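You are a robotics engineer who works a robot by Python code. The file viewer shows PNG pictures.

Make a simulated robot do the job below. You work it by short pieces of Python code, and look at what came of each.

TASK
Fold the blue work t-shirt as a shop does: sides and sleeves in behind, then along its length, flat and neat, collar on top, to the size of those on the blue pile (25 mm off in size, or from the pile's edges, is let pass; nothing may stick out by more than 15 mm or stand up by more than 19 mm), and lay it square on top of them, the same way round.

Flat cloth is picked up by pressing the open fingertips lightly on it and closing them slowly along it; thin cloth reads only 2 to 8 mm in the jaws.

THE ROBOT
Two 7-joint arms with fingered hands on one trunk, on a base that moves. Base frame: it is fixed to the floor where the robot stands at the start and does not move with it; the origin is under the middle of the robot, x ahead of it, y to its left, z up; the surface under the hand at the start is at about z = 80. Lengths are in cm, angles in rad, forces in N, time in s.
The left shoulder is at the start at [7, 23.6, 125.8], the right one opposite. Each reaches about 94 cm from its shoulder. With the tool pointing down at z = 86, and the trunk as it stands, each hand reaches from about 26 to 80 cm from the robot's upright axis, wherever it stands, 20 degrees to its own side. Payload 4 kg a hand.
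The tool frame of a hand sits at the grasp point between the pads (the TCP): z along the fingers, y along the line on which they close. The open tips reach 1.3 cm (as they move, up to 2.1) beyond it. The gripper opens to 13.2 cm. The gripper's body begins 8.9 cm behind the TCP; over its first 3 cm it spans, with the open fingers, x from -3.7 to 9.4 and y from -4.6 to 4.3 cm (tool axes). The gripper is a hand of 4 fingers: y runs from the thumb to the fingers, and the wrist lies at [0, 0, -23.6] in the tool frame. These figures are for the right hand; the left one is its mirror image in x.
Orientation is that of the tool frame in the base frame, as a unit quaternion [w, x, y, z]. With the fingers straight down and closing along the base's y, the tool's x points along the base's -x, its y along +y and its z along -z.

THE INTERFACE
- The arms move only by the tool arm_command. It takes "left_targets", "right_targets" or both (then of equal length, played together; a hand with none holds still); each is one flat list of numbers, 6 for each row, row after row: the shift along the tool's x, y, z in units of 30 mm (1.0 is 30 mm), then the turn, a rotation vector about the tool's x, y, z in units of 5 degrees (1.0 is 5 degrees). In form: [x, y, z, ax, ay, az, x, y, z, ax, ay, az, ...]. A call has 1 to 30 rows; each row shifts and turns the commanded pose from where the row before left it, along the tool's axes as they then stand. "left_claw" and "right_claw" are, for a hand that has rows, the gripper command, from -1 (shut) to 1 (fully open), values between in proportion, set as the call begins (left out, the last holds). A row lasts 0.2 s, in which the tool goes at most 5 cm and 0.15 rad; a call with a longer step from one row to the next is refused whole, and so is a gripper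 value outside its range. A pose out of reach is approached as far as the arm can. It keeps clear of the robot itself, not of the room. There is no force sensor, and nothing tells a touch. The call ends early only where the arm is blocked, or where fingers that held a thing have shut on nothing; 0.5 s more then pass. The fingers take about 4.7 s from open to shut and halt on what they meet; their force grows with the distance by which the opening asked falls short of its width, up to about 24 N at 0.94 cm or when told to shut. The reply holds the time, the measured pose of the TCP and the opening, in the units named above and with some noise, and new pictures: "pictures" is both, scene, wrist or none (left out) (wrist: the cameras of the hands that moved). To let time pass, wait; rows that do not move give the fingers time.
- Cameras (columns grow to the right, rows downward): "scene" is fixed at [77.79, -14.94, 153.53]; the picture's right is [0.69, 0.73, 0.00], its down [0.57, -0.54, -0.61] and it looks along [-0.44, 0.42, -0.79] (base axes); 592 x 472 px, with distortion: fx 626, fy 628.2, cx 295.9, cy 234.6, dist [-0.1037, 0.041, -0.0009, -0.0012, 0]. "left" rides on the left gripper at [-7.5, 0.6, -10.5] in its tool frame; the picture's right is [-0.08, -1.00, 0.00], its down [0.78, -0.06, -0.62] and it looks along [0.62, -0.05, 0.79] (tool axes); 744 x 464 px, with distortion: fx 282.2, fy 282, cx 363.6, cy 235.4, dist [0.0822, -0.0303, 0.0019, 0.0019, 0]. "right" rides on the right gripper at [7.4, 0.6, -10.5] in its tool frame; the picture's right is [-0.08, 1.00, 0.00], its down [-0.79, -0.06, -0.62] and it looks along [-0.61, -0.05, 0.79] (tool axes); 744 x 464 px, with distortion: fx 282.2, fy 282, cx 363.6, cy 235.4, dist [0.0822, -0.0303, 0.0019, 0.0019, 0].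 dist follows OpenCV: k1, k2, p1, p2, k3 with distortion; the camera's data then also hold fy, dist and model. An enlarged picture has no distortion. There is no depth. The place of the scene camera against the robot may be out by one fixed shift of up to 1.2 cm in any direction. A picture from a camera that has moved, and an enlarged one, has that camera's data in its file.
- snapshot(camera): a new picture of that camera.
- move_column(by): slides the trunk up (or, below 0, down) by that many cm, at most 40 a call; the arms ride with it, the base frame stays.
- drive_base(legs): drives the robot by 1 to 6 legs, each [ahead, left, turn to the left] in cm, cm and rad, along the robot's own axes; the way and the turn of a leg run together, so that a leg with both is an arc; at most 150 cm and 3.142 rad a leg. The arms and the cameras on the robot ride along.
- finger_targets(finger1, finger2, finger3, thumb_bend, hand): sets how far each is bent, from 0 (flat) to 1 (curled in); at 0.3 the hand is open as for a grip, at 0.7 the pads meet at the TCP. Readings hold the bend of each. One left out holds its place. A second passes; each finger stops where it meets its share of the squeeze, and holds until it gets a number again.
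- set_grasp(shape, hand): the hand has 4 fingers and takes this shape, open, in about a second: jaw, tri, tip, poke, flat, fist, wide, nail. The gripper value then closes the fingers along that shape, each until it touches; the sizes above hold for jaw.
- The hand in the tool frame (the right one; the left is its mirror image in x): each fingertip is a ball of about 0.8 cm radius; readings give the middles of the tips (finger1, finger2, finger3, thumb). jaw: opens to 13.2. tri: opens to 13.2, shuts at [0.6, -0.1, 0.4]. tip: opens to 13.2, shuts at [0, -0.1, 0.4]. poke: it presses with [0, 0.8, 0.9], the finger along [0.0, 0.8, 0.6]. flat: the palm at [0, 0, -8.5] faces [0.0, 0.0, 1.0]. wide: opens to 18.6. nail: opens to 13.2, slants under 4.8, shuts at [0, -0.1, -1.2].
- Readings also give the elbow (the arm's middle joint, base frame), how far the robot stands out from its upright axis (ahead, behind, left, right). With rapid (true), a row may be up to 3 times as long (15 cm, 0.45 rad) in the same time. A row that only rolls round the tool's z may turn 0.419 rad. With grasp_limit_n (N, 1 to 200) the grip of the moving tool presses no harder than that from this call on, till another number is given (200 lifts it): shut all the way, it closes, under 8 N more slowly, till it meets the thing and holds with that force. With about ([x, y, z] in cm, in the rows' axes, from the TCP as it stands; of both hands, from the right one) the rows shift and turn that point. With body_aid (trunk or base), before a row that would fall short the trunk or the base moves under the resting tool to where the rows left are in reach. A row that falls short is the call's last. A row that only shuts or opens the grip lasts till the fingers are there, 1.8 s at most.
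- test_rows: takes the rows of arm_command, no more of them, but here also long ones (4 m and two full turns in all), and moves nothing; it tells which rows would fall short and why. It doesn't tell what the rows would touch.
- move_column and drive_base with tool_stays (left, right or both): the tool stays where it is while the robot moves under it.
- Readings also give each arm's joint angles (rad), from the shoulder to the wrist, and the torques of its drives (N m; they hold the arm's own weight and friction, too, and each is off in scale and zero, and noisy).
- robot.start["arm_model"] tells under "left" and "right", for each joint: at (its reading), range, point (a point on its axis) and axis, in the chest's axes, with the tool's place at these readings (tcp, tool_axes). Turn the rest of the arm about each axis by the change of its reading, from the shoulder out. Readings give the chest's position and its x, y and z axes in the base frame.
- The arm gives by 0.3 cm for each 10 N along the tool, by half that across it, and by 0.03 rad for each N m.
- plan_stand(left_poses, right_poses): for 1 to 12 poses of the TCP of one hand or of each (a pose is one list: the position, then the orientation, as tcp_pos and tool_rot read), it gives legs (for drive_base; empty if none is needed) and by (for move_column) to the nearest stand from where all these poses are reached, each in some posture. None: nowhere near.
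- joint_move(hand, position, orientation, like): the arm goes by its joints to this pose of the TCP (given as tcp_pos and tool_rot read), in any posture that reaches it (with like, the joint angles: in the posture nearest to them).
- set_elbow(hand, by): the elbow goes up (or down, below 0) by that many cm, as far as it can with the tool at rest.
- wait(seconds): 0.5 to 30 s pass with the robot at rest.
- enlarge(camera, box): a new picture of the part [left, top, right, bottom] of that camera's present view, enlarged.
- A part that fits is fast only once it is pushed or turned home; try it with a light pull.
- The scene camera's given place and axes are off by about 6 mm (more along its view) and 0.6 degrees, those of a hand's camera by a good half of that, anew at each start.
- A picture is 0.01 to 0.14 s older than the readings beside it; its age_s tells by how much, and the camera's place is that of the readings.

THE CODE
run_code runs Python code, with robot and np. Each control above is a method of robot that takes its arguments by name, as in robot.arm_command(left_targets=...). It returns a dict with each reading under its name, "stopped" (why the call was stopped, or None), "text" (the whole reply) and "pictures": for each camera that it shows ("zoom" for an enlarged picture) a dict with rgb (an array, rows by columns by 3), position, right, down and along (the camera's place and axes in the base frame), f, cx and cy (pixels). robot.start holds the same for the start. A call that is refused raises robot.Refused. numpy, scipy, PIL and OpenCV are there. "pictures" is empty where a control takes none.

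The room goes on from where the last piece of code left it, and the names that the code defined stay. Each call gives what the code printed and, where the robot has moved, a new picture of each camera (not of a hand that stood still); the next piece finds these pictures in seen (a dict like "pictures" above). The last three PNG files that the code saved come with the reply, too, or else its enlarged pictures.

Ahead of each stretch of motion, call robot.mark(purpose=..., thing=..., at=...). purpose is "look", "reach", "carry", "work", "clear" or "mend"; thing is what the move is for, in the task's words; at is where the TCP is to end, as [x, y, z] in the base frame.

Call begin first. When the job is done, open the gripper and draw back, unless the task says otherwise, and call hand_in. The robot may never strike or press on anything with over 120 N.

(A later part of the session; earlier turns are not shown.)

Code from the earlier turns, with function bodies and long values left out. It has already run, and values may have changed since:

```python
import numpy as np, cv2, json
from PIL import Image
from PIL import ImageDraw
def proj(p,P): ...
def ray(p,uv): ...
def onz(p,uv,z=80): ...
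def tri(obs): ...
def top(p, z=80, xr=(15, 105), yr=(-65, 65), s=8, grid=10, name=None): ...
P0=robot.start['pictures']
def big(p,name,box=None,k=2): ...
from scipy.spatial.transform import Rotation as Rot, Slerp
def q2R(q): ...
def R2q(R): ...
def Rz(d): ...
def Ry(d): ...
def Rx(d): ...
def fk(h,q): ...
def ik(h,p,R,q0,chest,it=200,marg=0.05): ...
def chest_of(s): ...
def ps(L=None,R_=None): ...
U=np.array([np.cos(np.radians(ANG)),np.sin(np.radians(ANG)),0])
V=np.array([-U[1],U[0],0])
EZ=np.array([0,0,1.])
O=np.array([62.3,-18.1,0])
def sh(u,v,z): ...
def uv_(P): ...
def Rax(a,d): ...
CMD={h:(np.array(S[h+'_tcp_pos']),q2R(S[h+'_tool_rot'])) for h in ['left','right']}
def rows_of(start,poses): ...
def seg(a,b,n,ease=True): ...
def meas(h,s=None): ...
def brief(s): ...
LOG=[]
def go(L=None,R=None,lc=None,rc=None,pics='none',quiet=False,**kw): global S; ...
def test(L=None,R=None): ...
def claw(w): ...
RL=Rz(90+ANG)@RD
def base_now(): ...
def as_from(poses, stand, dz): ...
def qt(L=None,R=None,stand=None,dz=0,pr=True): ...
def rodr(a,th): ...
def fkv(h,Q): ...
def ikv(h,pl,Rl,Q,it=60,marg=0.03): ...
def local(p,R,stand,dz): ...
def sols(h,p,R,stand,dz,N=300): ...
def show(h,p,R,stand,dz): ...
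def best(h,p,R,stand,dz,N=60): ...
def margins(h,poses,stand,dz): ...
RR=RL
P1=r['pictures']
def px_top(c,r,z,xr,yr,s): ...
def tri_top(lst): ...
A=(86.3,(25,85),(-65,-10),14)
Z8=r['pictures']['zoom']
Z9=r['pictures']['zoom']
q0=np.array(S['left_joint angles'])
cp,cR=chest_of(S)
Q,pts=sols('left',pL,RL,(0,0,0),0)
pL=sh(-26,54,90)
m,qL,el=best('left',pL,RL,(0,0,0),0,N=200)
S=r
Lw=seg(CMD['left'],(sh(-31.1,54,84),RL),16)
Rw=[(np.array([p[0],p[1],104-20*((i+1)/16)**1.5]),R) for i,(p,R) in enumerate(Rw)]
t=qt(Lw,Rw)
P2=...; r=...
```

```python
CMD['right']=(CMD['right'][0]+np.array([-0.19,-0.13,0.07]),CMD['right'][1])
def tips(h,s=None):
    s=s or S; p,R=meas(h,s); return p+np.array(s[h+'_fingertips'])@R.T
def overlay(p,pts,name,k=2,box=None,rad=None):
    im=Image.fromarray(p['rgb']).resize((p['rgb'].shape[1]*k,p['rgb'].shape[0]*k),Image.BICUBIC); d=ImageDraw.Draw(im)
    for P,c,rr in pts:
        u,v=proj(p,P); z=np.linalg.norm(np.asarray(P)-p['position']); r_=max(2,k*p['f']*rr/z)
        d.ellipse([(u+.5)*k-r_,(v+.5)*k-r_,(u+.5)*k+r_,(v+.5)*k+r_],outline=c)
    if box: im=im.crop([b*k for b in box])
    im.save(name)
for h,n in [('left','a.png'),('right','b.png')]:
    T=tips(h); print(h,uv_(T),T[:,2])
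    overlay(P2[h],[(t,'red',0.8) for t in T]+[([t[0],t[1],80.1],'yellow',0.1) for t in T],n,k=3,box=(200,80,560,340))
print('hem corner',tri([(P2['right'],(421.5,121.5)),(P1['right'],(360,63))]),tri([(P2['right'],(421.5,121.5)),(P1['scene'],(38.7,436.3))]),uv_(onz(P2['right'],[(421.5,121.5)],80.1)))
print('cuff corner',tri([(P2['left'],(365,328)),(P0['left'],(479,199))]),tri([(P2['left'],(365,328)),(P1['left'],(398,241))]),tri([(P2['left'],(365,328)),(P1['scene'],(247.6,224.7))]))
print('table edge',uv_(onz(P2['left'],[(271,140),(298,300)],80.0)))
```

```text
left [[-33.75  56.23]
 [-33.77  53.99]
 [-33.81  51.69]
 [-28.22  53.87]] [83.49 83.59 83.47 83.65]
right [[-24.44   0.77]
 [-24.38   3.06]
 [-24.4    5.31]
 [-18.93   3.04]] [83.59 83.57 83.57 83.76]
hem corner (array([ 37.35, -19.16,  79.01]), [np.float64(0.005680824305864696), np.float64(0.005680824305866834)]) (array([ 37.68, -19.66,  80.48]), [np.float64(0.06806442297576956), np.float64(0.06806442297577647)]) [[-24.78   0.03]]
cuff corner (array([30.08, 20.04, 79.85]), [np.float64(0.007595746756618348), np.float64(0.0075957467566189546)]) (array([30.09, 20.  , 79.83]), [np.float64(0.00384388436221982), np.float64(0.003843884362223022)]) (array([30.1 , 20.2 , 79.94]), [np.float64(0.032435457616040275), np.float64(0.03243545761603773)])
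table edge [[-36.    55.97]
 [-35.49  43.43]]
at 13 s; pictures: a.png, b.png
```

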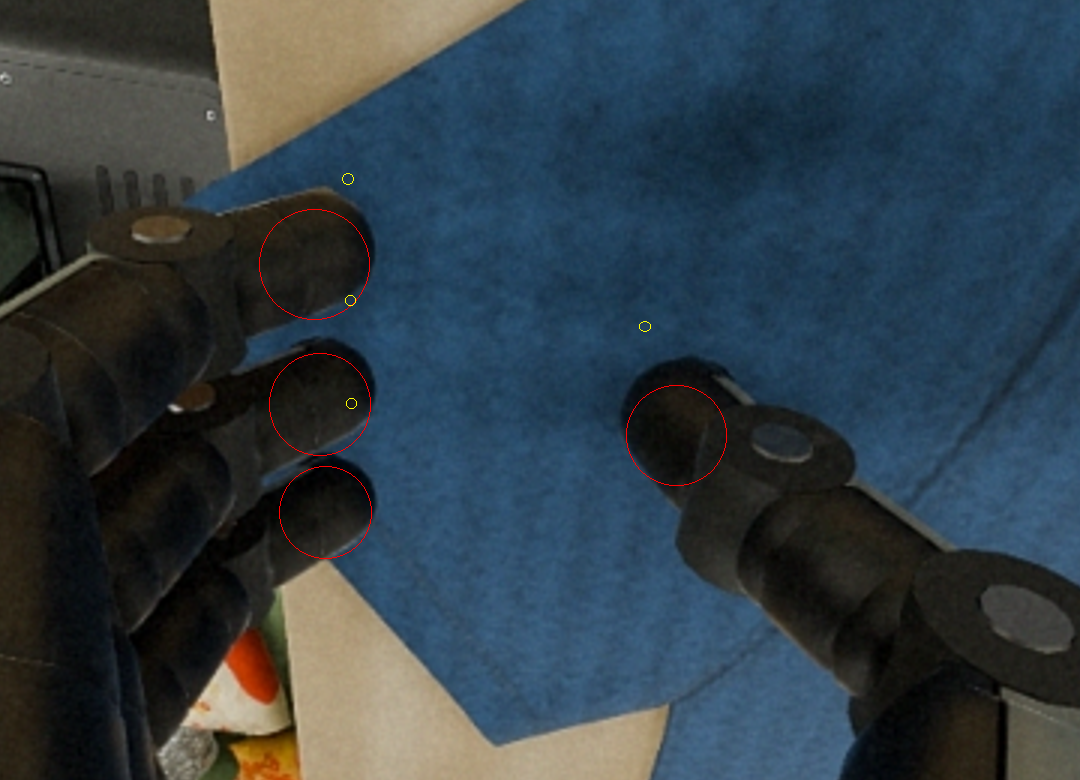

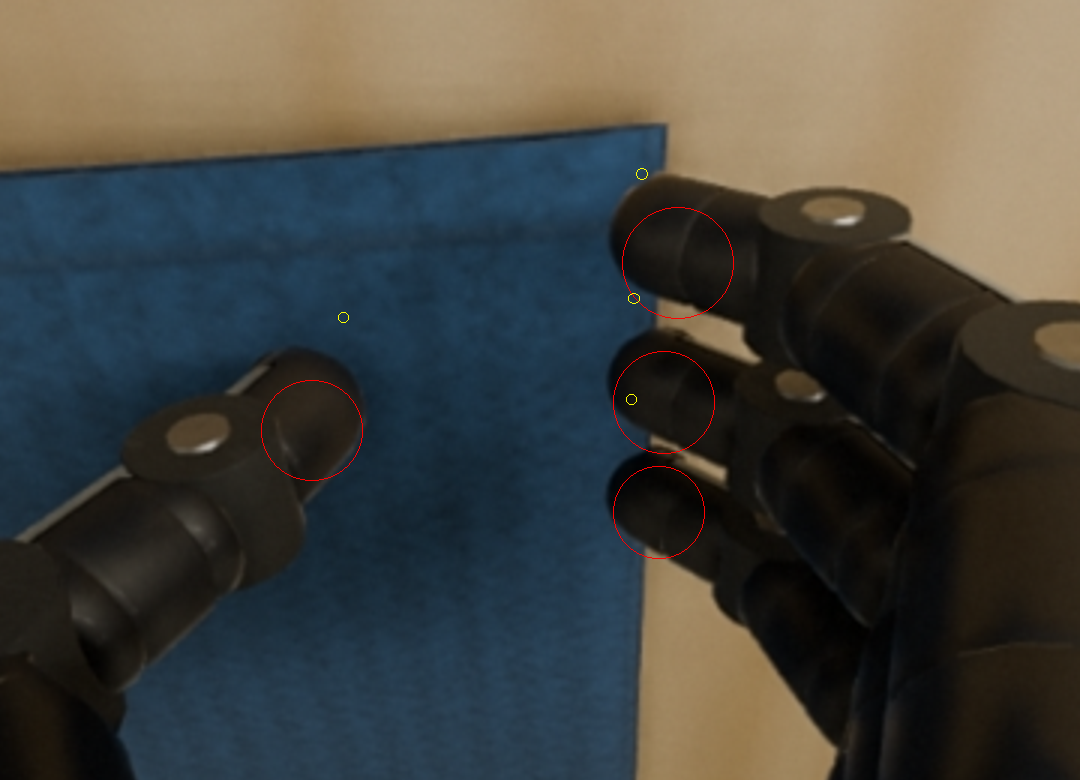

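```python
def st(s=None):
    s=s or S
    for h in ['left','right']:
        p,R=meas(h,s); print(h,'cmd z %.2f'%CMD[h][0][2],'z %.2f'%p[2],'tips z',tips(h,s)[:,2],'ft',np.array(s[h+'_fingertips'])[:,1:].ravel(),'w',s[h+'_width'],'tq',s[h+'_joint torques'])
gL=(-31.9,53.7); gR=(-21.4,3.2)
r=go(seg(CMD['left'],(sh(*gL,81.6),RL),5),seg(CMD['right'],(sh(*gR,81.6),RR),5),quiet=True); st()
r=go(seg(CMD['left'],(sh(*gL,81.1),RL),2),seg(CMD['right'],(sh(*gR,81.1),RR),2),quiet=True); st()
```

```text
left cmd z 81.60 z 81.66 tips z [81.14 81.24 81.12 81.3 ] ft [ 2.66  0.53  2.68  0.42  2.71  0.53 -2.87  0.36] w 3.76 tq [11.71, -2.14, 4.21, 3.97, -0.24, 0.12, 0.04]
right cmd z 81.60 z 81.74 tips z [81.26 81.24 81.23 81.43] ft [ 2.72  0.48  2.66  0.5   2.68  0.5  -2.79  0.31] w 3.8 tq [16.11, -2.2, 6.73, 2.0, 0.24, -0.1, 0.07]
left cmd z 81.10 z 81.41 tips z [80.89 80.99 80.87 81.05] ft [ 2.66  0.53  2.68  0.42  2.71  0.53 -2.87  0.36] w 3.8 tq [8.55, -2.4, 3.17, 3.34, 0.4, 0.12, 0.0]
right cmd z 81.10 z 81.72 tips z [81.23 81.21 81.2  81.43] ft [ 2.72  0.48  2.66  0.5   2.68  0.5  -2.79  0.31] w 3.76 tq [12.3, -2.66, 4.98, 1.0, 0.66, -0.26, 0.08]
at 16 s; pictures: scene, right, left
```

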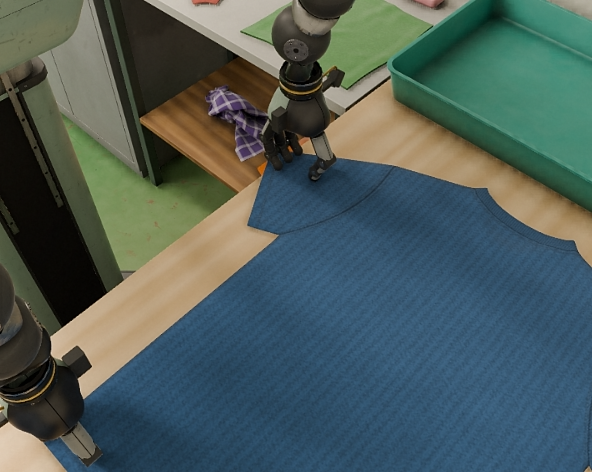

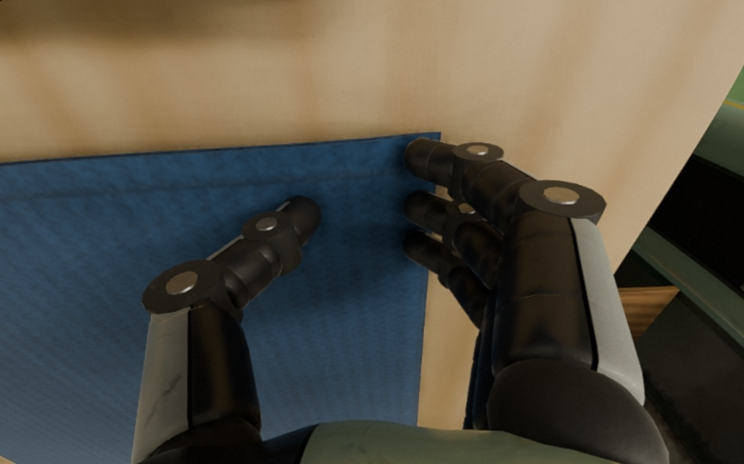

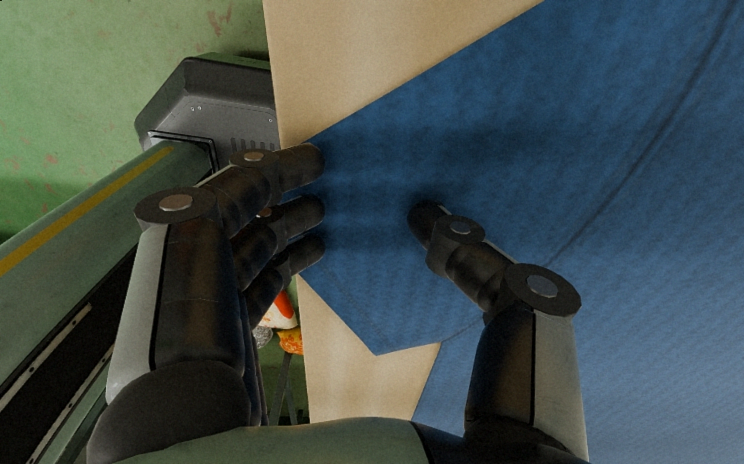

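```python
RT=Rax(V,1.7)@RL
r=go([(sh(*gL,81.12),RT)],[(sh(*gR,81.42),RT)],quiet=True); st()
def sweep(start,d,n=6,hold=3):
    p,R=start
    return [(p+d*min(1,(i+1)/n),R) for i in range(n+hold)]
r=go(sweep(CMD['left'],U*1.7),sweep(CMD['right'],U*1.7),lc=-1,rc=-1,pics='both'); st()
P3=r['pictures']
```

```text
left cmd z 81.12 z 81.41 tips z [80.95 81.05 80.93 81.09] ft [ 2.66  0.53  2.68  0.42  2.71  0.53 -2.87  0.26] w 3.85 tq [7.92, -0.85, 1.99, 4.29, 0.17, 0.48, -0.04]
right cmd z 81.42 z 81.77 tips z [81.18 81.32 81.32 81.4 ] ft [ 2.79  0.64  2.66  0.5   2.68  0.5  -2.79  0.31] w 3.8 tq [13.85, -2.63, 5.52, 1.32, 0.29, -0.09, 0.05]
t 18.7 stopped None base [-0.03, -0.14, -0.001] chest z 125.62
  left [29.08 33.69 81.5 ] err [ 0.02 -0.08  0.38] rot err [ 0.1 -0.1 -0.1] w 0.0 bend [0.72, 0.7, 0.72, 0.7]
     q [1.593, 1.33, -2.145, 2.353, -1.173, -0.354, -0.565] tq [10.94, -1.12, 2.85, 2.02, 0.0, -0.18, 0.05] elb [17.9, 56.59, 124.2]
  right [ 42.46 -15.98  81.76] err [0.01 0.06 0.34] rot err [ 0.1 -0.2  0.2] w 0.0 bend [0.73, 0.7, 0.72, 0.68]
     q [1.686, 0.56, -2.157, 2.002, -1.054, -0.096, -0.25] tq [15.09, -2.06, 5.4, 1.26, -0.13, -0.22, 0.02] elb [37.78, -39.8, 127.5]
left cmd z 81.12 z 81.50 tips z [80.9  80.95 80.94 81.07] ft [ 0.03  0.6   0.69  0.57  0.24  0.57 -1.05  0.4 ] w 0.0 tq [10.94, -1.12, 2.85, 2.02, 0.0, -0.18, 0.05]
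right cmd z 81.42 z 81.76 tips z [81.39 81.2  81.26 81.39] ft [ 0.06  0.37  0.76  0.58  0.2   0.51 -1.07  0.34] w 0.0 tq [15.09, -2.06, 5.4, 1.26, -0.13, -0.22, 0.02]
at 19 s; pictures: scene, right, left
```

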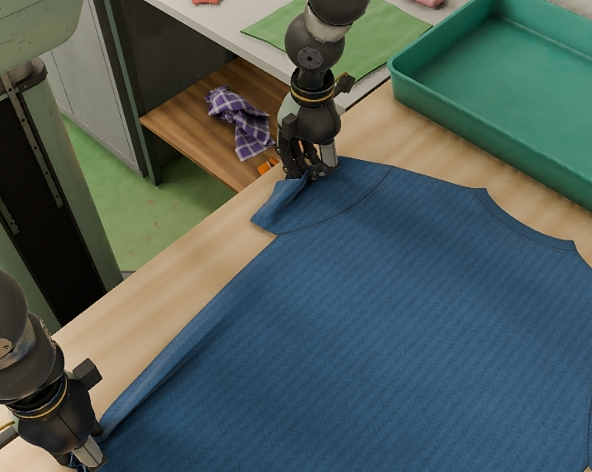

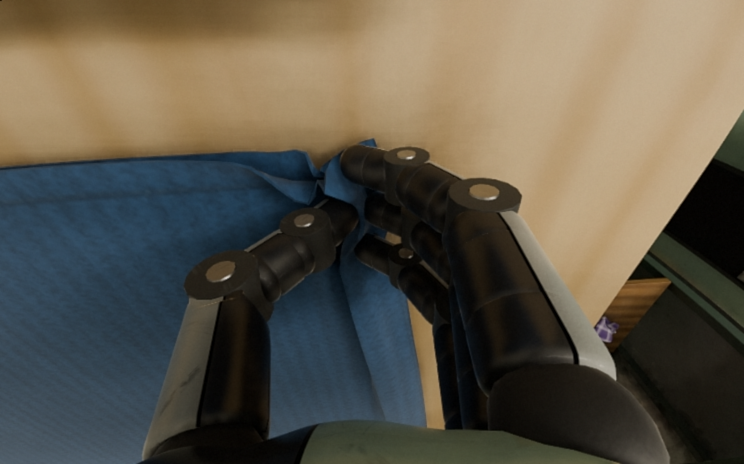

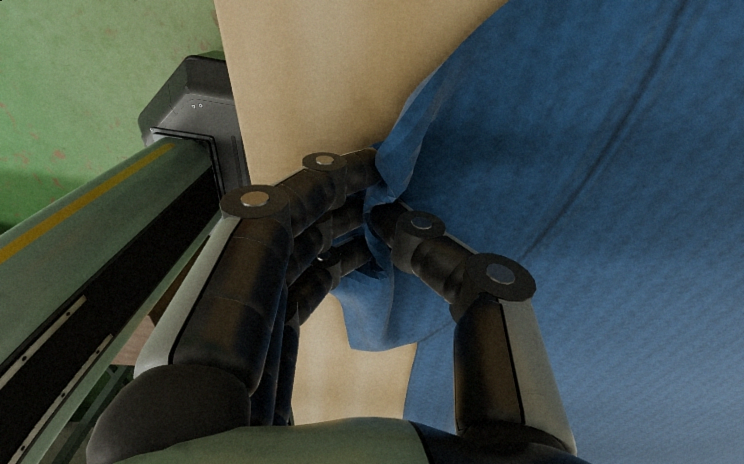

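```python
r=robot.enlarge(camera='right',box=[260,110,460,290]); a=r['pictures']['zoom']['rgb']
r=robot.enlarge(camera='left',box=[280,100,480,340]); b=r['pictures']['zoom']['rgb']
Image.fromarray(np.vstack([a,b])).save('a.png')
def arc(u0,u1,v0,v1,z0,z1,hf,th0,th1,n,R0,R1):
    out=[];c=(u0+u1)/2;r=(u1-u0)/2; w=Rot.from_matrix(R1@R0.T).as_rotvec()
    for i in range(1,n+1):
        th=np.radians(th0+(th1-th0)*i/n); t=th/np.pi
        out.append((sh(c-r*np.cos(th),v0+(v1-v0)*t,z0+(z1-z0)*t+hf*abs(r)*np.sin(th)),Rot.from_rotvec(w*t).as_matrix()@R0))
    return out
print(uv_(CMD['left'][0]),uv_(CMD['right'][0]))
# fold edge at u=-14: material at the pads u=-30.3 (left), -19.9 (right)
aL=dict(u0=-30.2,u1=1.0,v0=53.7,v1=53.7,z0=81.4,z1=82.6,hf=0.85,R0=RT,R1=Rax(V,12)@RL)
aR=dict(u0=-19.7,u1=-9.2,v0=3.2,v1=3.2,z0=81.7,z1=82.9,hf=0.85,R0=RT,R1=Rax(V,15)@RR)
Lw=arc(th0=0,th1=180,n=24,**aL);Rw=arc(th0=0,th1=180,n=24,**aR)
t=qt(Lw,Rw)
if 'every row' in t:
    robot.mark(purpose='work',thing='fold the near side and sleeve of the blue work t-shirt in',at=[float(x) for x in Lw[-1][0]])
    r=go(Lw[:11],Rw[:11],pics='both'); P4=r['pictures']
```

```text
[-30.2  53.7] [-19.7   3.2]
(np.float64(-0.03), np.float64(-0.14), np.float64(-0.057295779513082325)) 0 every row is in reach
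t 22.2 stopped None base [-0.03, -0.14, -0.001] chest z 125.63
  left [42.69 34.5  95.13] err [ 0.09 -0.05  0.03] rot err [-0.2 -0.2 -0.1] w 0.0 bend [0.78, 0.66, 0.77, 0.72]
     q [2.032, 1.077, -2.135, 2.035, -1.401, 0.213, -0.613] tq [20.72, -6.94, 6.38, -0.38, -0.39, -0.07, 0.1] elb [24.6, 52.92, 132.61]
  right [ 47.   -15.75  86.74] err [-0.01  0.03  0.07] rot err [ 0.1 -0.2  0.1] w 0.0 bend [0.77, 0.67, 0.76, 0.73]
     q [1.768, 0.51, -2.098, 1.819, -1.157, 0.187, -0.356] tq [18.94, -1.6, 7.92, 0.74, -0.2, -0.08, 0.09] elb [38.31, -38.09, 130.32]
at 22 s; pictures: scene, right, left, a.png
```

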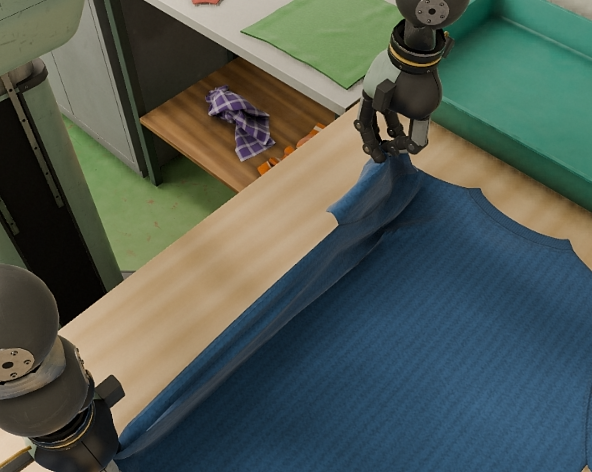

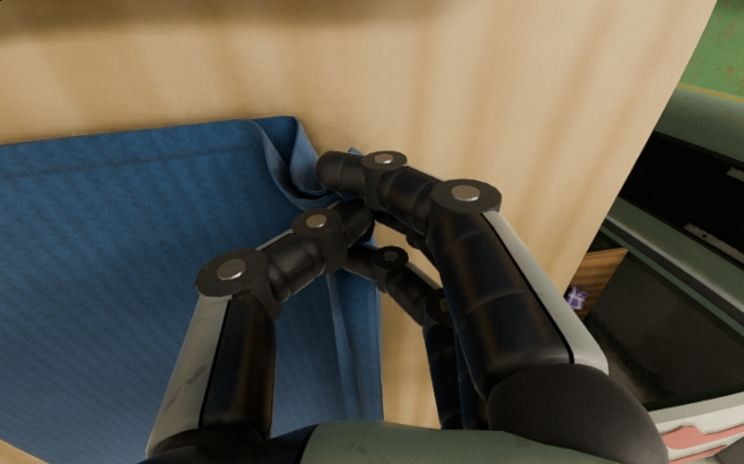

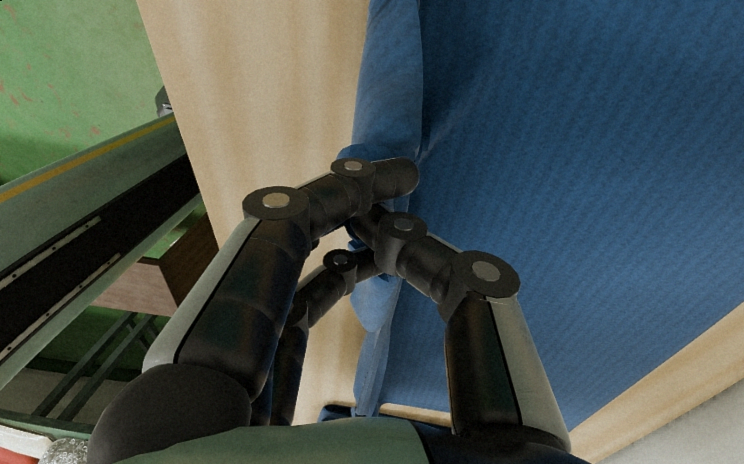

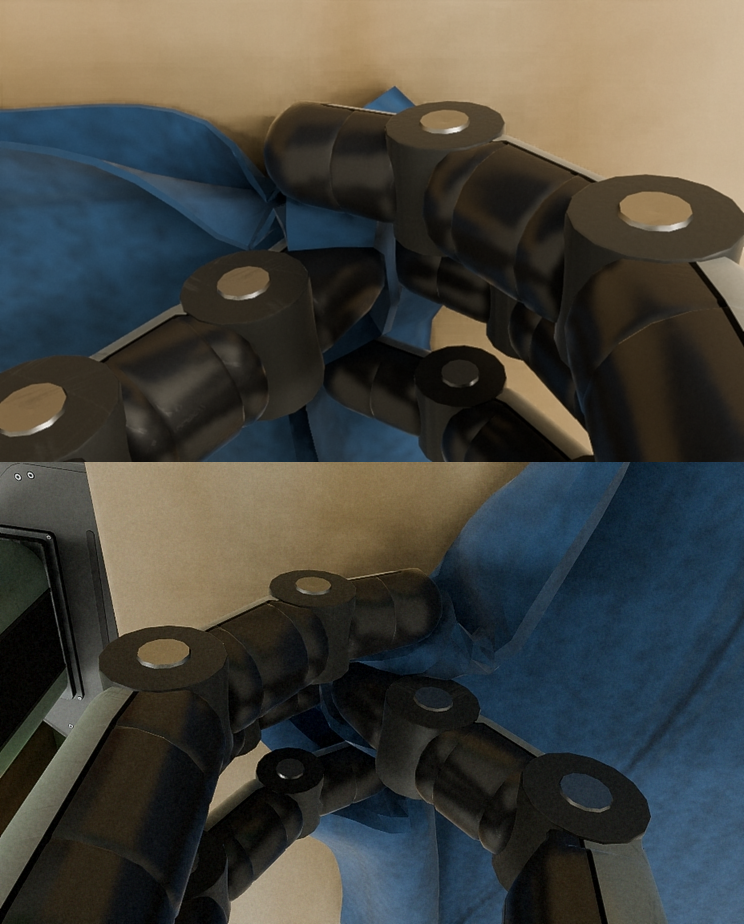

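```python
def topS(p,z=80.2,ur=(-40,40),vr=(-10,80),s=11,grid=5,name=None,lines=()):
    # shirt frame: up = +u, left = +v
    W=int((vr[1]-vr[0])*s);H=int((ur[1]-ur[0])*s)
    vv=vr[1]-(np.arange(W)+.5)/s; uu=ur[1]-(np.arange(H)+.5)/s
    Vv,Uu=np.meshgrid(vv,uu)
    P=O+Uu[...,None]*U+Vv[...,None]*V+z*EZ
    uv=proj(p,P).astype(np.float32)
    im=cv2.remap(np.ascontiguousarray(p['rgb']),uv[...,0],uv[...,1],cv2.INTER_CUBIC)
    im=np.clip(255*(im/255.)**0.75,0,255).astype(np.uint8)
    I=Image.fromarray(im);d=ImageDraw.Draw(I,'RGBA')
    if grid:
        for x in np.arange(np.ceil(ur[0]/grid)*grid,ur[1],grid):
            r=(ur[1]-x)*s; d.line([(0,r),(W,r)],fill=(255,255,0,50)); d.text((2,r),'%g'%x,fill=(255,0,0,255))
        for y in np.arange(np.ceil(vr[0]/grid)*grid,vr[1],grid):
            c=(vr[1]-y)*s; d.line([(c,0),(c,H)],fill=(255,255,0,50)); d.text((c+2,2),'%g'%y,fill=(255,0,0,255))
    for x in lines:
        r=(ur[1]-x)*s; d.line([(0,r),(W,r)],fill=(255,0,0,150))
    if name: I.save(name)
    return np.array(I)
topS(P4['scene'],ur=(-30,30),name='a.png',lines=(-14,14))
topS(P1['scene'],ur=(-30,30),name='b.png',lines=(-14,14))
for nm,P in [('P1',P1),('P3',P3),('P4',P4)]:
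    big(P['scene'],nm+'.png',box=(440,160,592,280),k=5)
Image.fromarray(np.vstack([np.array(Image.open(n+'.png')) for n in ['P1','P3','P4']])[::2,::2]).save('c.png')
import os
for n in ['P1','P3','P4']: os.remove(n+'.png')
```

```text
at 22 s; pictures: a.png, b.png, c.png
```

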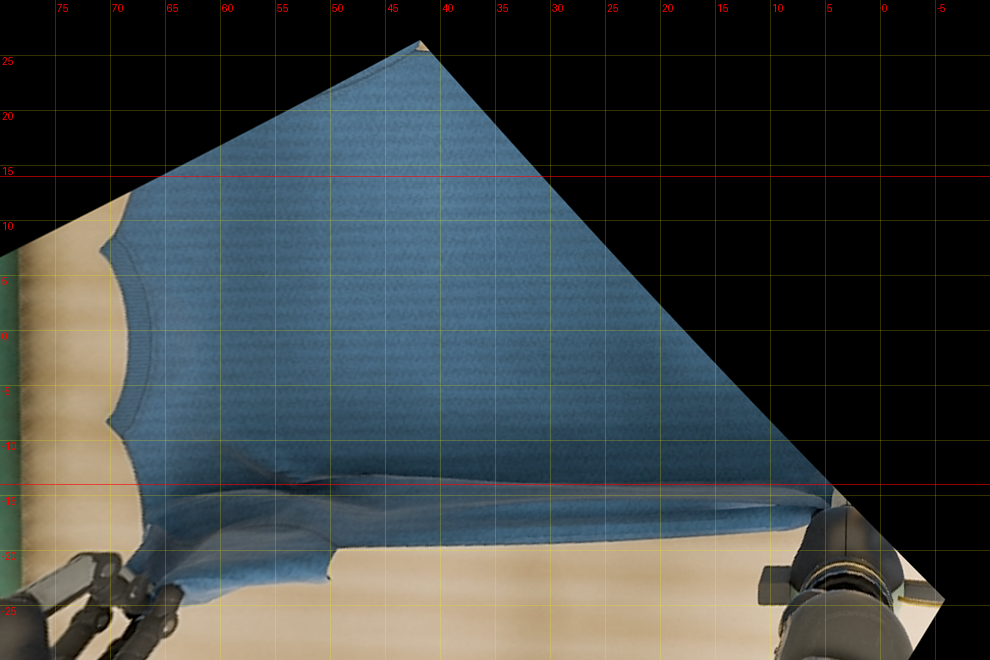

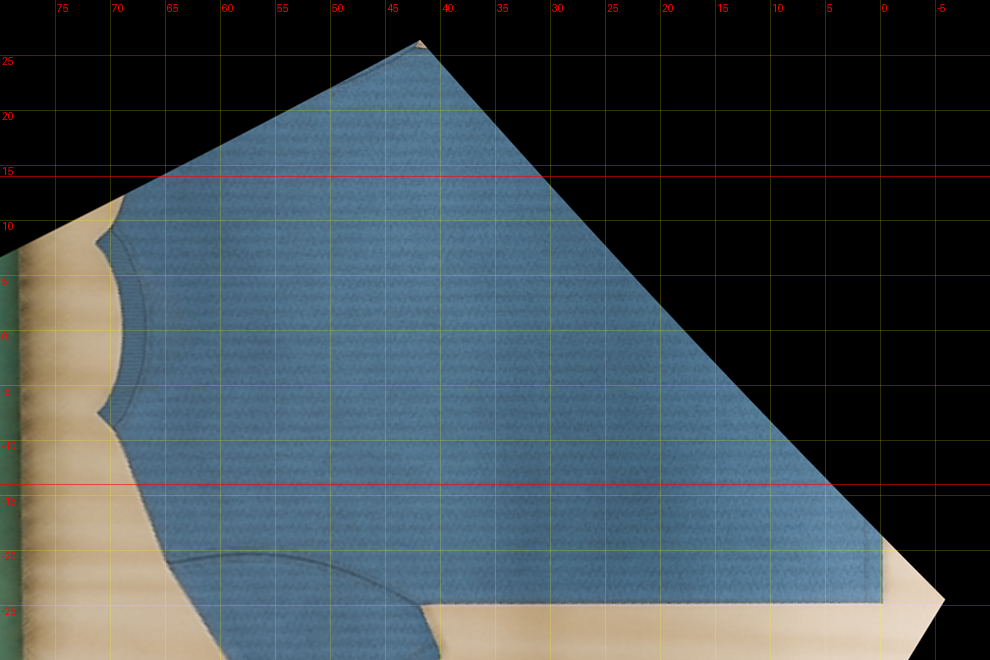

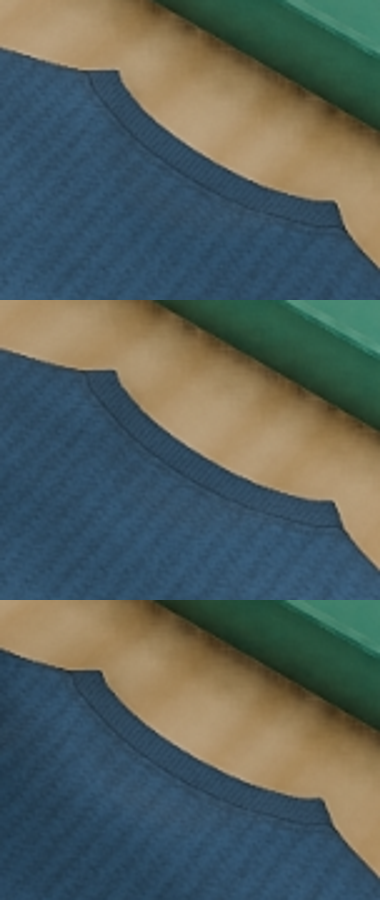

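```python
aL2=dict(aL,u1=0.3,v1=53.4,z1=83.0); aR2=dict(aR,u1=-9.4,z1=83.0)
Lw=arc(th0=0,th1=180,n=24,**aL2)[11:];Rw=arc(th0=0,th1=180,n=24,**aR2)[11:]
r=go(Lw,Rw,pics='both'); P5=r['pictures']
topS(P5['scene'],ur=(-30,30),name='a.png',lines=(-14,14))
topS(P5['right'],ur=(-25,15),vr=(-8,40),s=18,name='b.png',lines=(-14,14),z=80.5)
```

```text
t 26.6 stopped None base [-0.03, -0.14, -0.001] chest z 125.82
  left [59.56 35.25 82.98] err [ 0.03  0.02 -0.02] rot err [ 0.1 -0.2 -0.1] w 0.0 bend [0.78, 0.66, 0.77, 0.72]
     q [1.646, 0.489, -2.3, 0.988, -1.183, 0.534, -1.0] tq [32.18, -0.54, 3.61, -3.57, -0.63, -0.04, 0.06] elb [38.79, 37.79, 126.21]
  right [ 52.86 -15.41  83.03] err [0.13 0.04 0.03] rot err [ 0.1 -0.1  0.2] w 0.0 bend [0.78, 0.67, 0.77, 0.74]
     q [1.663, 0.309, -2.166, 1.353, -1.178, 0.417, -0.604] tq [21.42, -1.83, 6.55, -0.6, -0.38, 0.09, -0.01] elb [40.9, -31.61, 127.19]
at 27 s; pictures: scene, right, left, a.png, b.png
```

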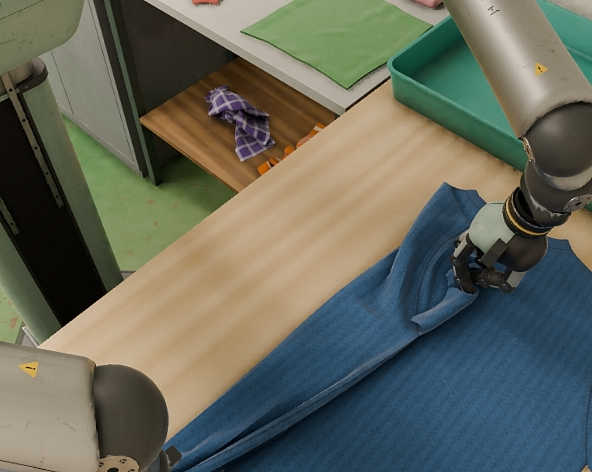

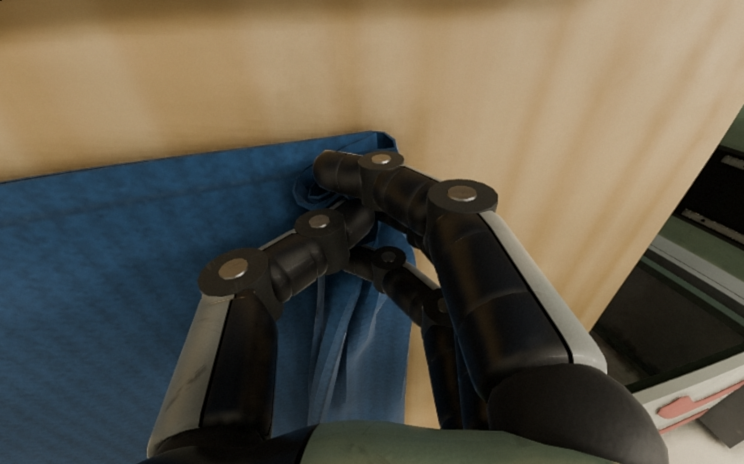

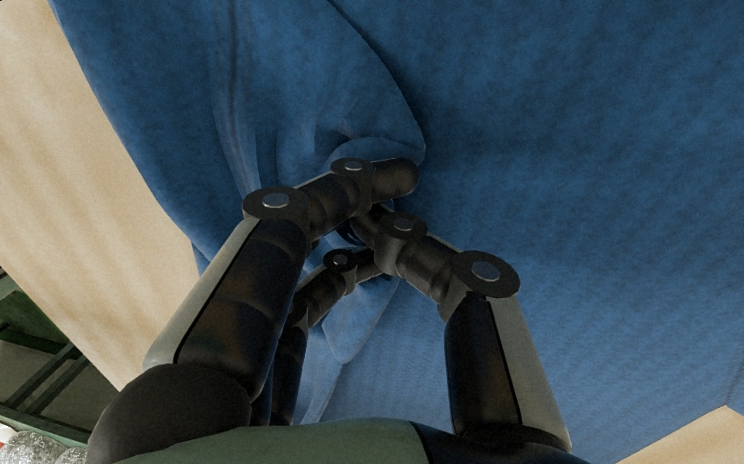

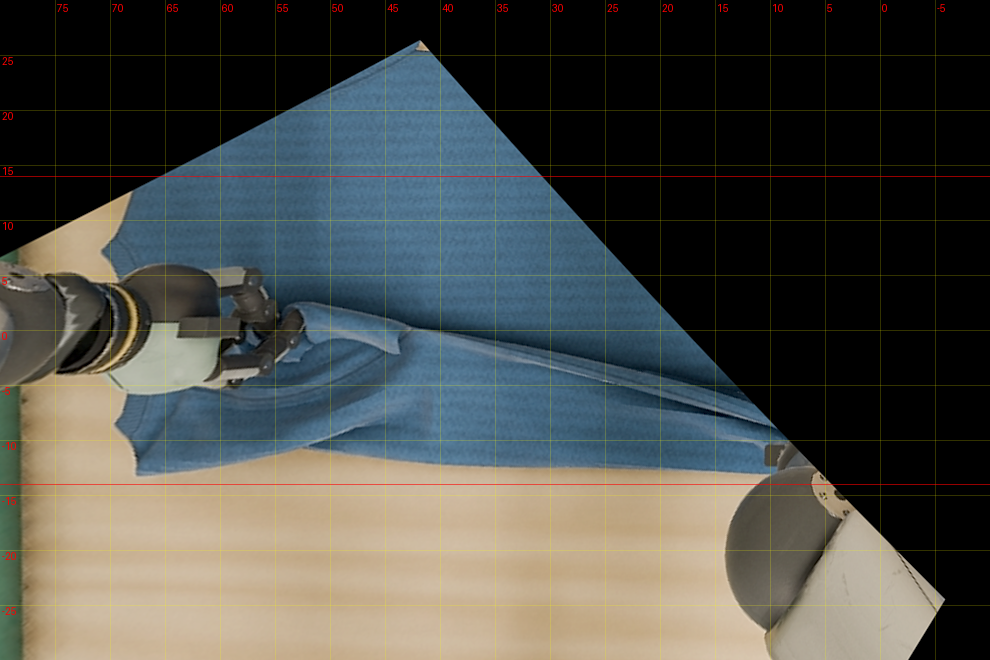

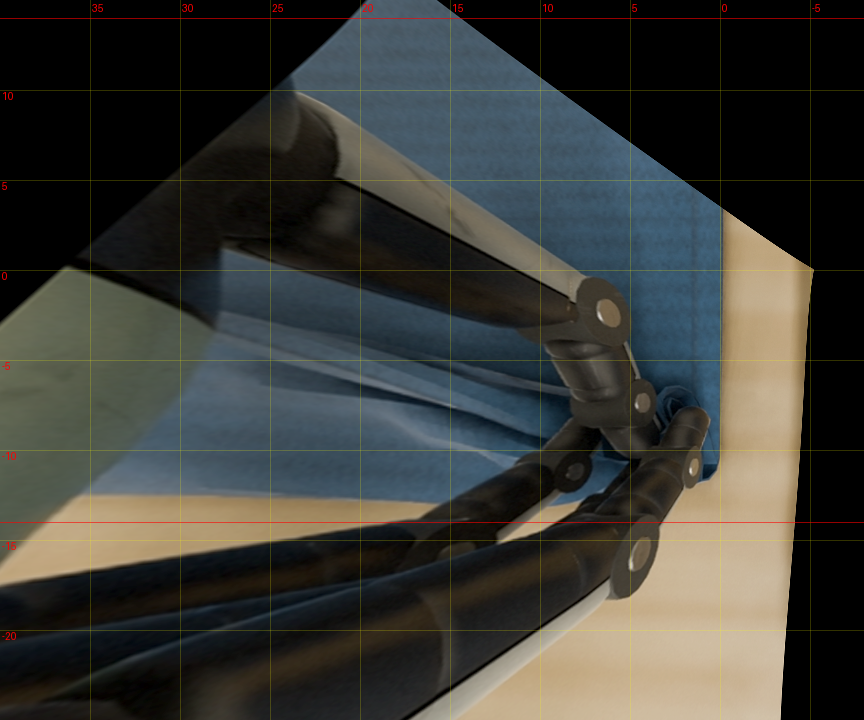

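```python
def gam(a,g=0.7): return np.clip(255*(a/255.)**g,0,255).astype(np.uint8)
def zoom(cam,box,name,g=0.7):
    z=robot.enlarge(camera=cam,box=box)['pictures']['zoom']; Image.fromarray(gam(z['rgb'],g)).resize((z['rgb'].shape[1]*3//2,z['rgb'].shape[0]*3//2),Image.BICUBIC).save(name); return z
z=zoom('scene',[340,170,540,360],'a.png')
z=zoom('scene',[150,280,400,472],'b.png')
z=zoom('right',[250,110,460,300],'c.png')
```

```text
at 29 s; pictures: a.png, b.png, c.png
```

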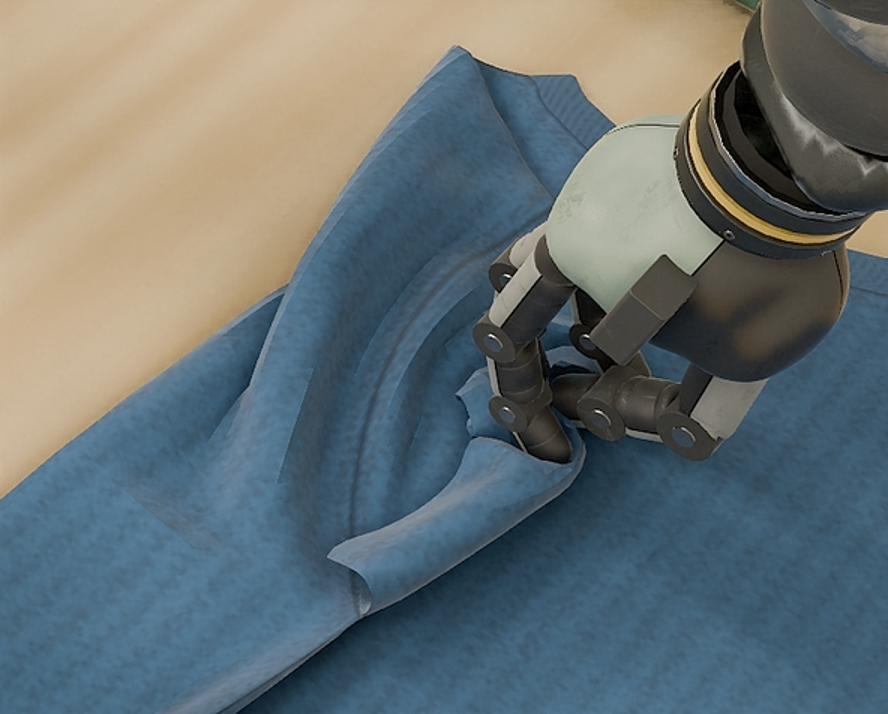

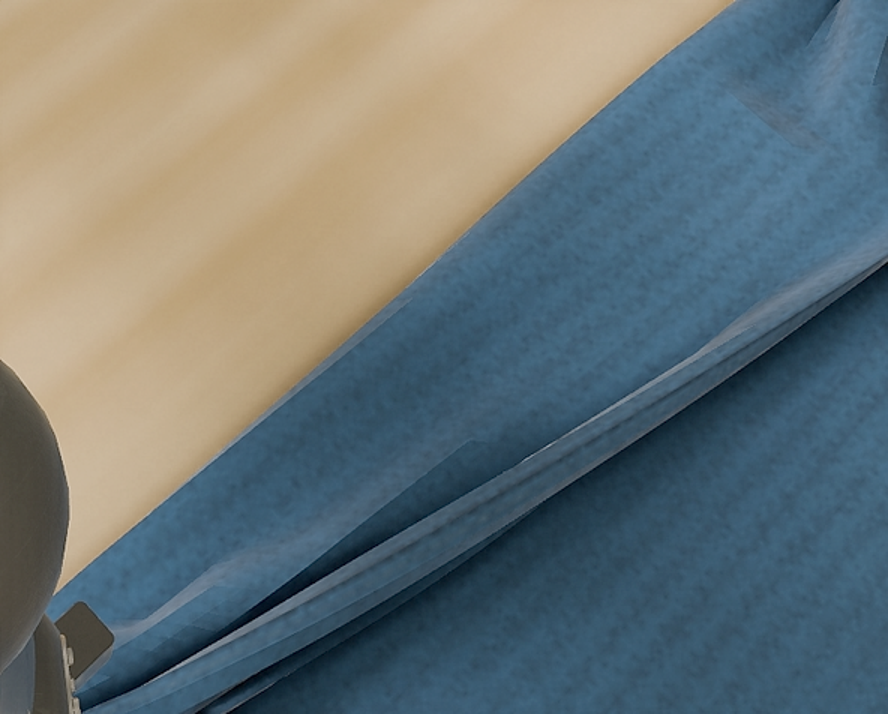

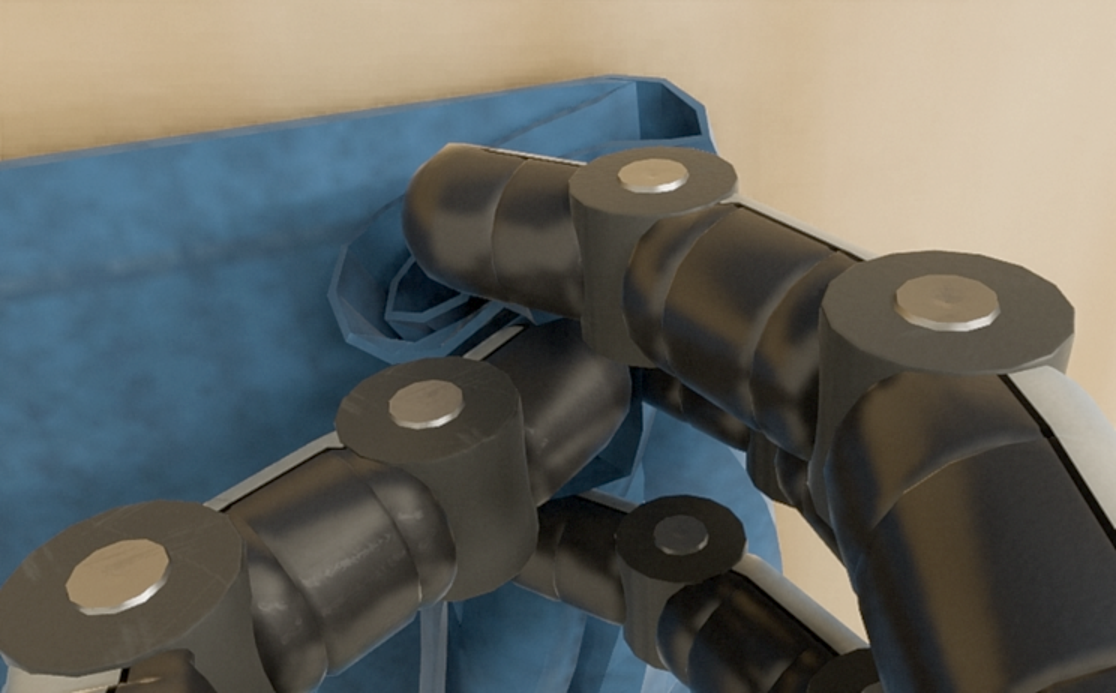

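```python
robot.mark(purpose='mend',thing='near side fold of the blue work t-shirt, which lies too far in',at=[float(x) for x in sh(-15,53,93)])
for h in ['left','right']:
    r=robot.finger_targets(finger1=0.66,finger2=0.8,finger3=0.66,thumb_bend=0.8,hand=h); S=r; LOG.append(r)
    print(h,r[h+'_bend'],r[h+'_width'],r[h+'_fingertips'])
z=zoom('right',[250,110,460,300],'c.png'); z=zoom('left',[260,100,470,320],'b.png');z=zoom('scene',[150,170,540,472],'a.png')
```

```text
left [0.68, 0.66, 0.67, 0.74] 1.24 [[-2.29, 1.2, 0.49], [0.01, 1.31, 0.72], [2.3, 1.4, 0.51], [-0.02, -0.08, -0.16]]
right [0.66, 0.65, 0.66, 0.75] 1.31 [[2.31, 1.4, 0.55], [-0.01, 1.39, 0.84], [-2.37, 1.55, 0.49], [0.02, -0.05, -0.2]]
at 32 s; pictures: scene, right, left, c.png, b.png, a.png
```

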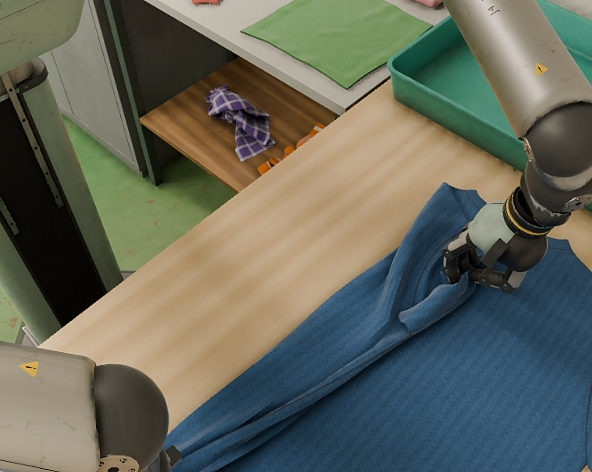

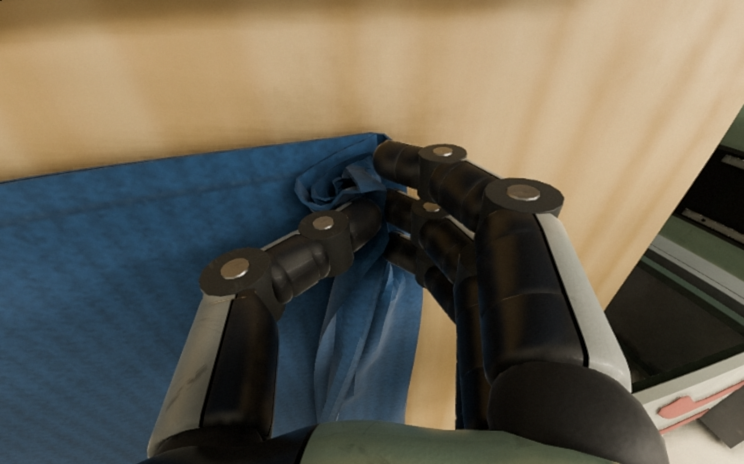

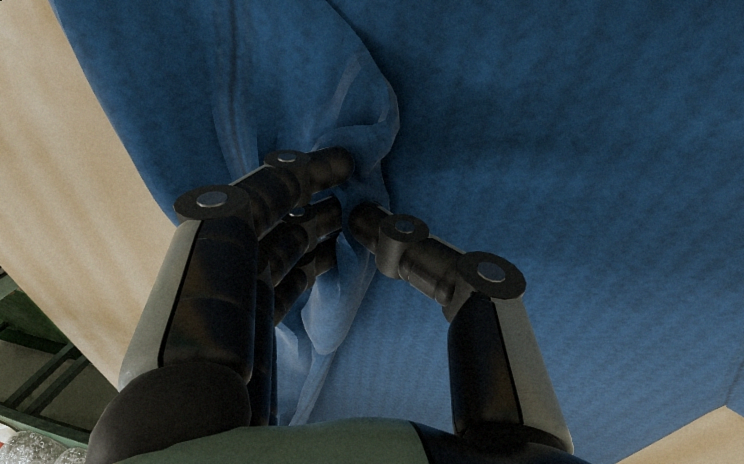

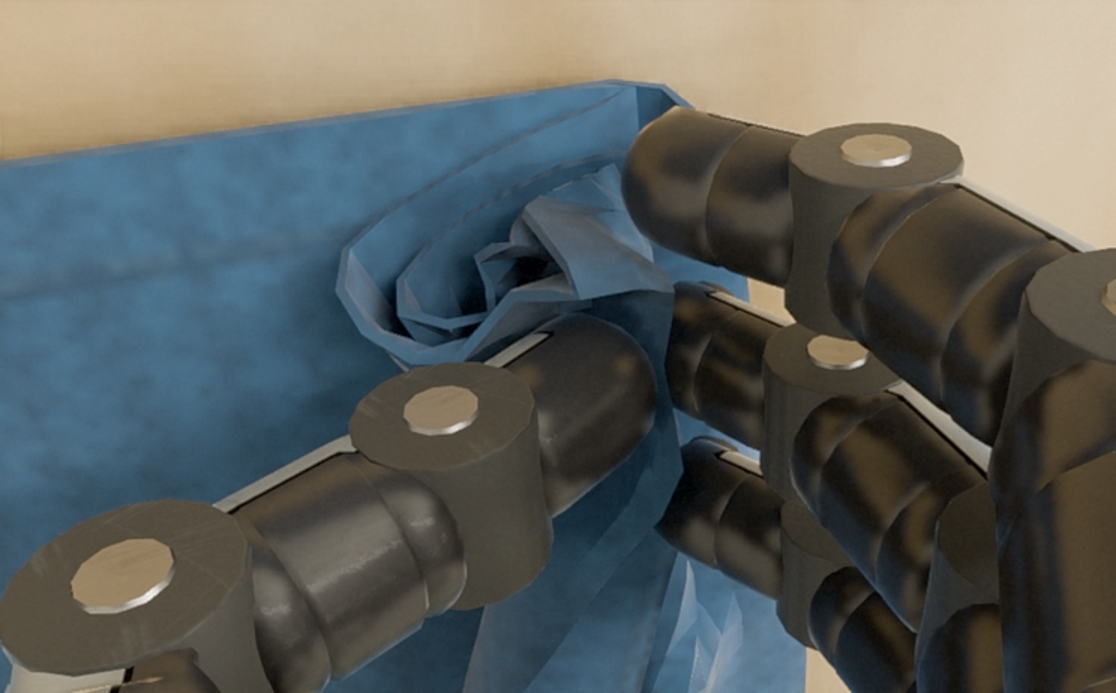

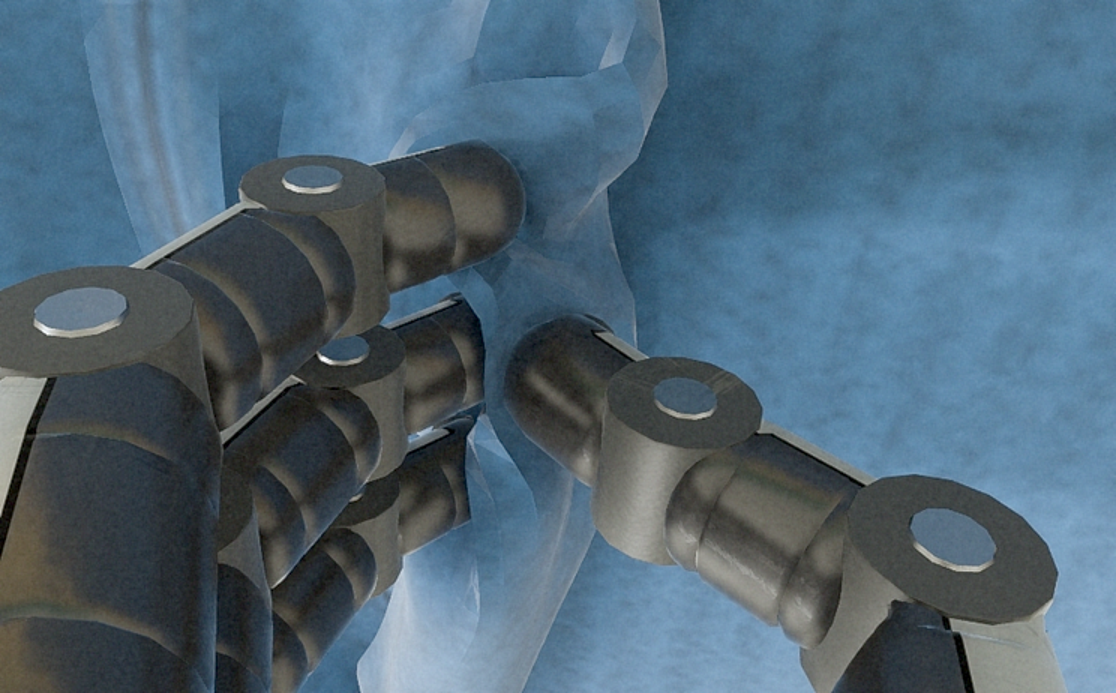

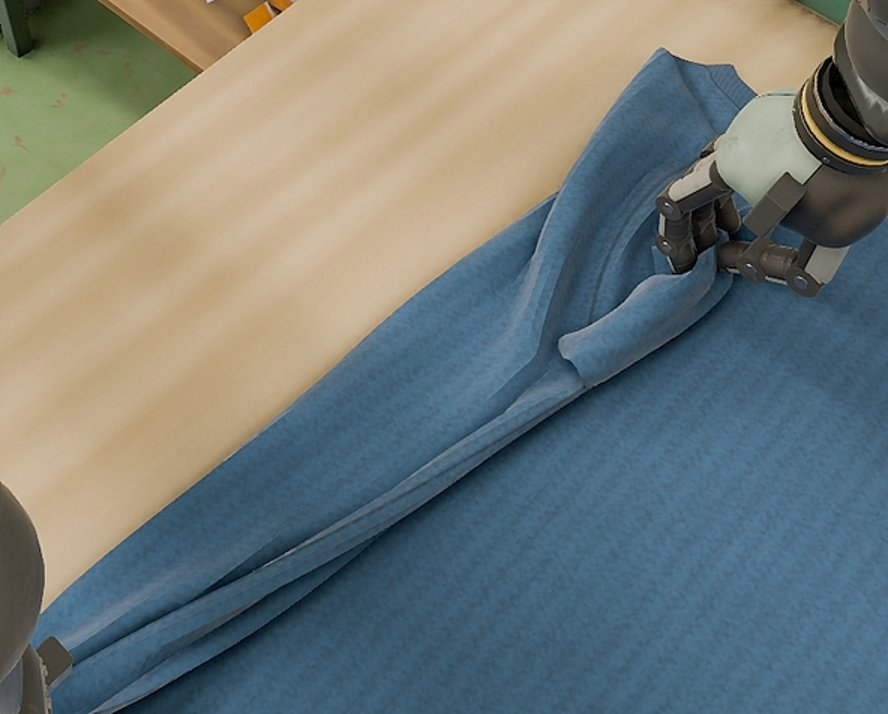

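```python
def path(h,pts,n,R1=None):
    # smooth path through shirt-frame points (u,v,z), starting at the commanded pose
    from scipy.interpolate import CubicSpline
    p0,R0=CMD[h]; P=np.array([p0]+[sh(*q) for q in pts]); d=np.r_[0,np.cumsum(np.linalg.norm(np.diff(P,axis=0),axis=1)+1e-6)]; d/=d[-1]
    cs=CubicSpline(d,P,bc_type='natural'); R1=R0 if R1 is None else R1; w=Rot.from_matrix(R1@R0.T).as_rotvec(); out=[]
    for i in range(1,n+1):
        t=i/n; t=0.5*t+0.5*(3*t*t-2*t**3); out.append((cs(t),Rot.from_rotvec(w*t).as_matrix()@R0))
    return out
Lw=path('left',[(-2.5,52.8,89),(-8,52.5,93.3),(-14.5,52.5,94)],12,Rax(V,6)@RL)
Rw=path('right',[(-10.3,3.6,85),(-12.3,3.8,86.3),(-15,3.8,86.3)],12,Rax(V,10)@RL)
if 'every row' in qt(Lw,Rw):
    r=go(Lw,Rw,pics='both'); P6=r['pictures']
    topS(P6['scene'],ur=(-30,30),name='a.png',lines=(-14,14))
```

```text
(np.float64(-0.03), np.float64(-0.14), np.float64(-0.057295779513082325)) 0 every row is in reach
t 35.3 stopped None base [-0.03, -0.14, -0.001] chest z 125.81
  left [44.73 33.6  93.97] err [-0.07  0.12 -0.03] rot err [-0.2  0.1  0.1] w 1.39 bend [0.66, 0.66, 0.66, 0.74]
     q [1.998, 1.007, -2.155, 1.967, -1.344, 0.211, -0.609] tq [20.54, -7.51, 6.38, -0.81, -0.28, 0.19, 0.0] elb [26.61, 51.51, 132.89]
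  right [ 47.17 -15.16  86.33] err [0.06 0.01 0.03] rot err [-0.1 -0.2  0.1] w 1.31 bend [0.66, 0.65, 0.66, 0.75]
     q [1.756, 0.468, -2.112, 1.761, -1.155, 0.236, -0.374] tq [19.72, -2.33, 8.02, 0.4, -0.21, 0.23, 0.0] elb [39.01, -36.8, 130.2]
at 35 s; pictures: scene, right, left, a.png
```

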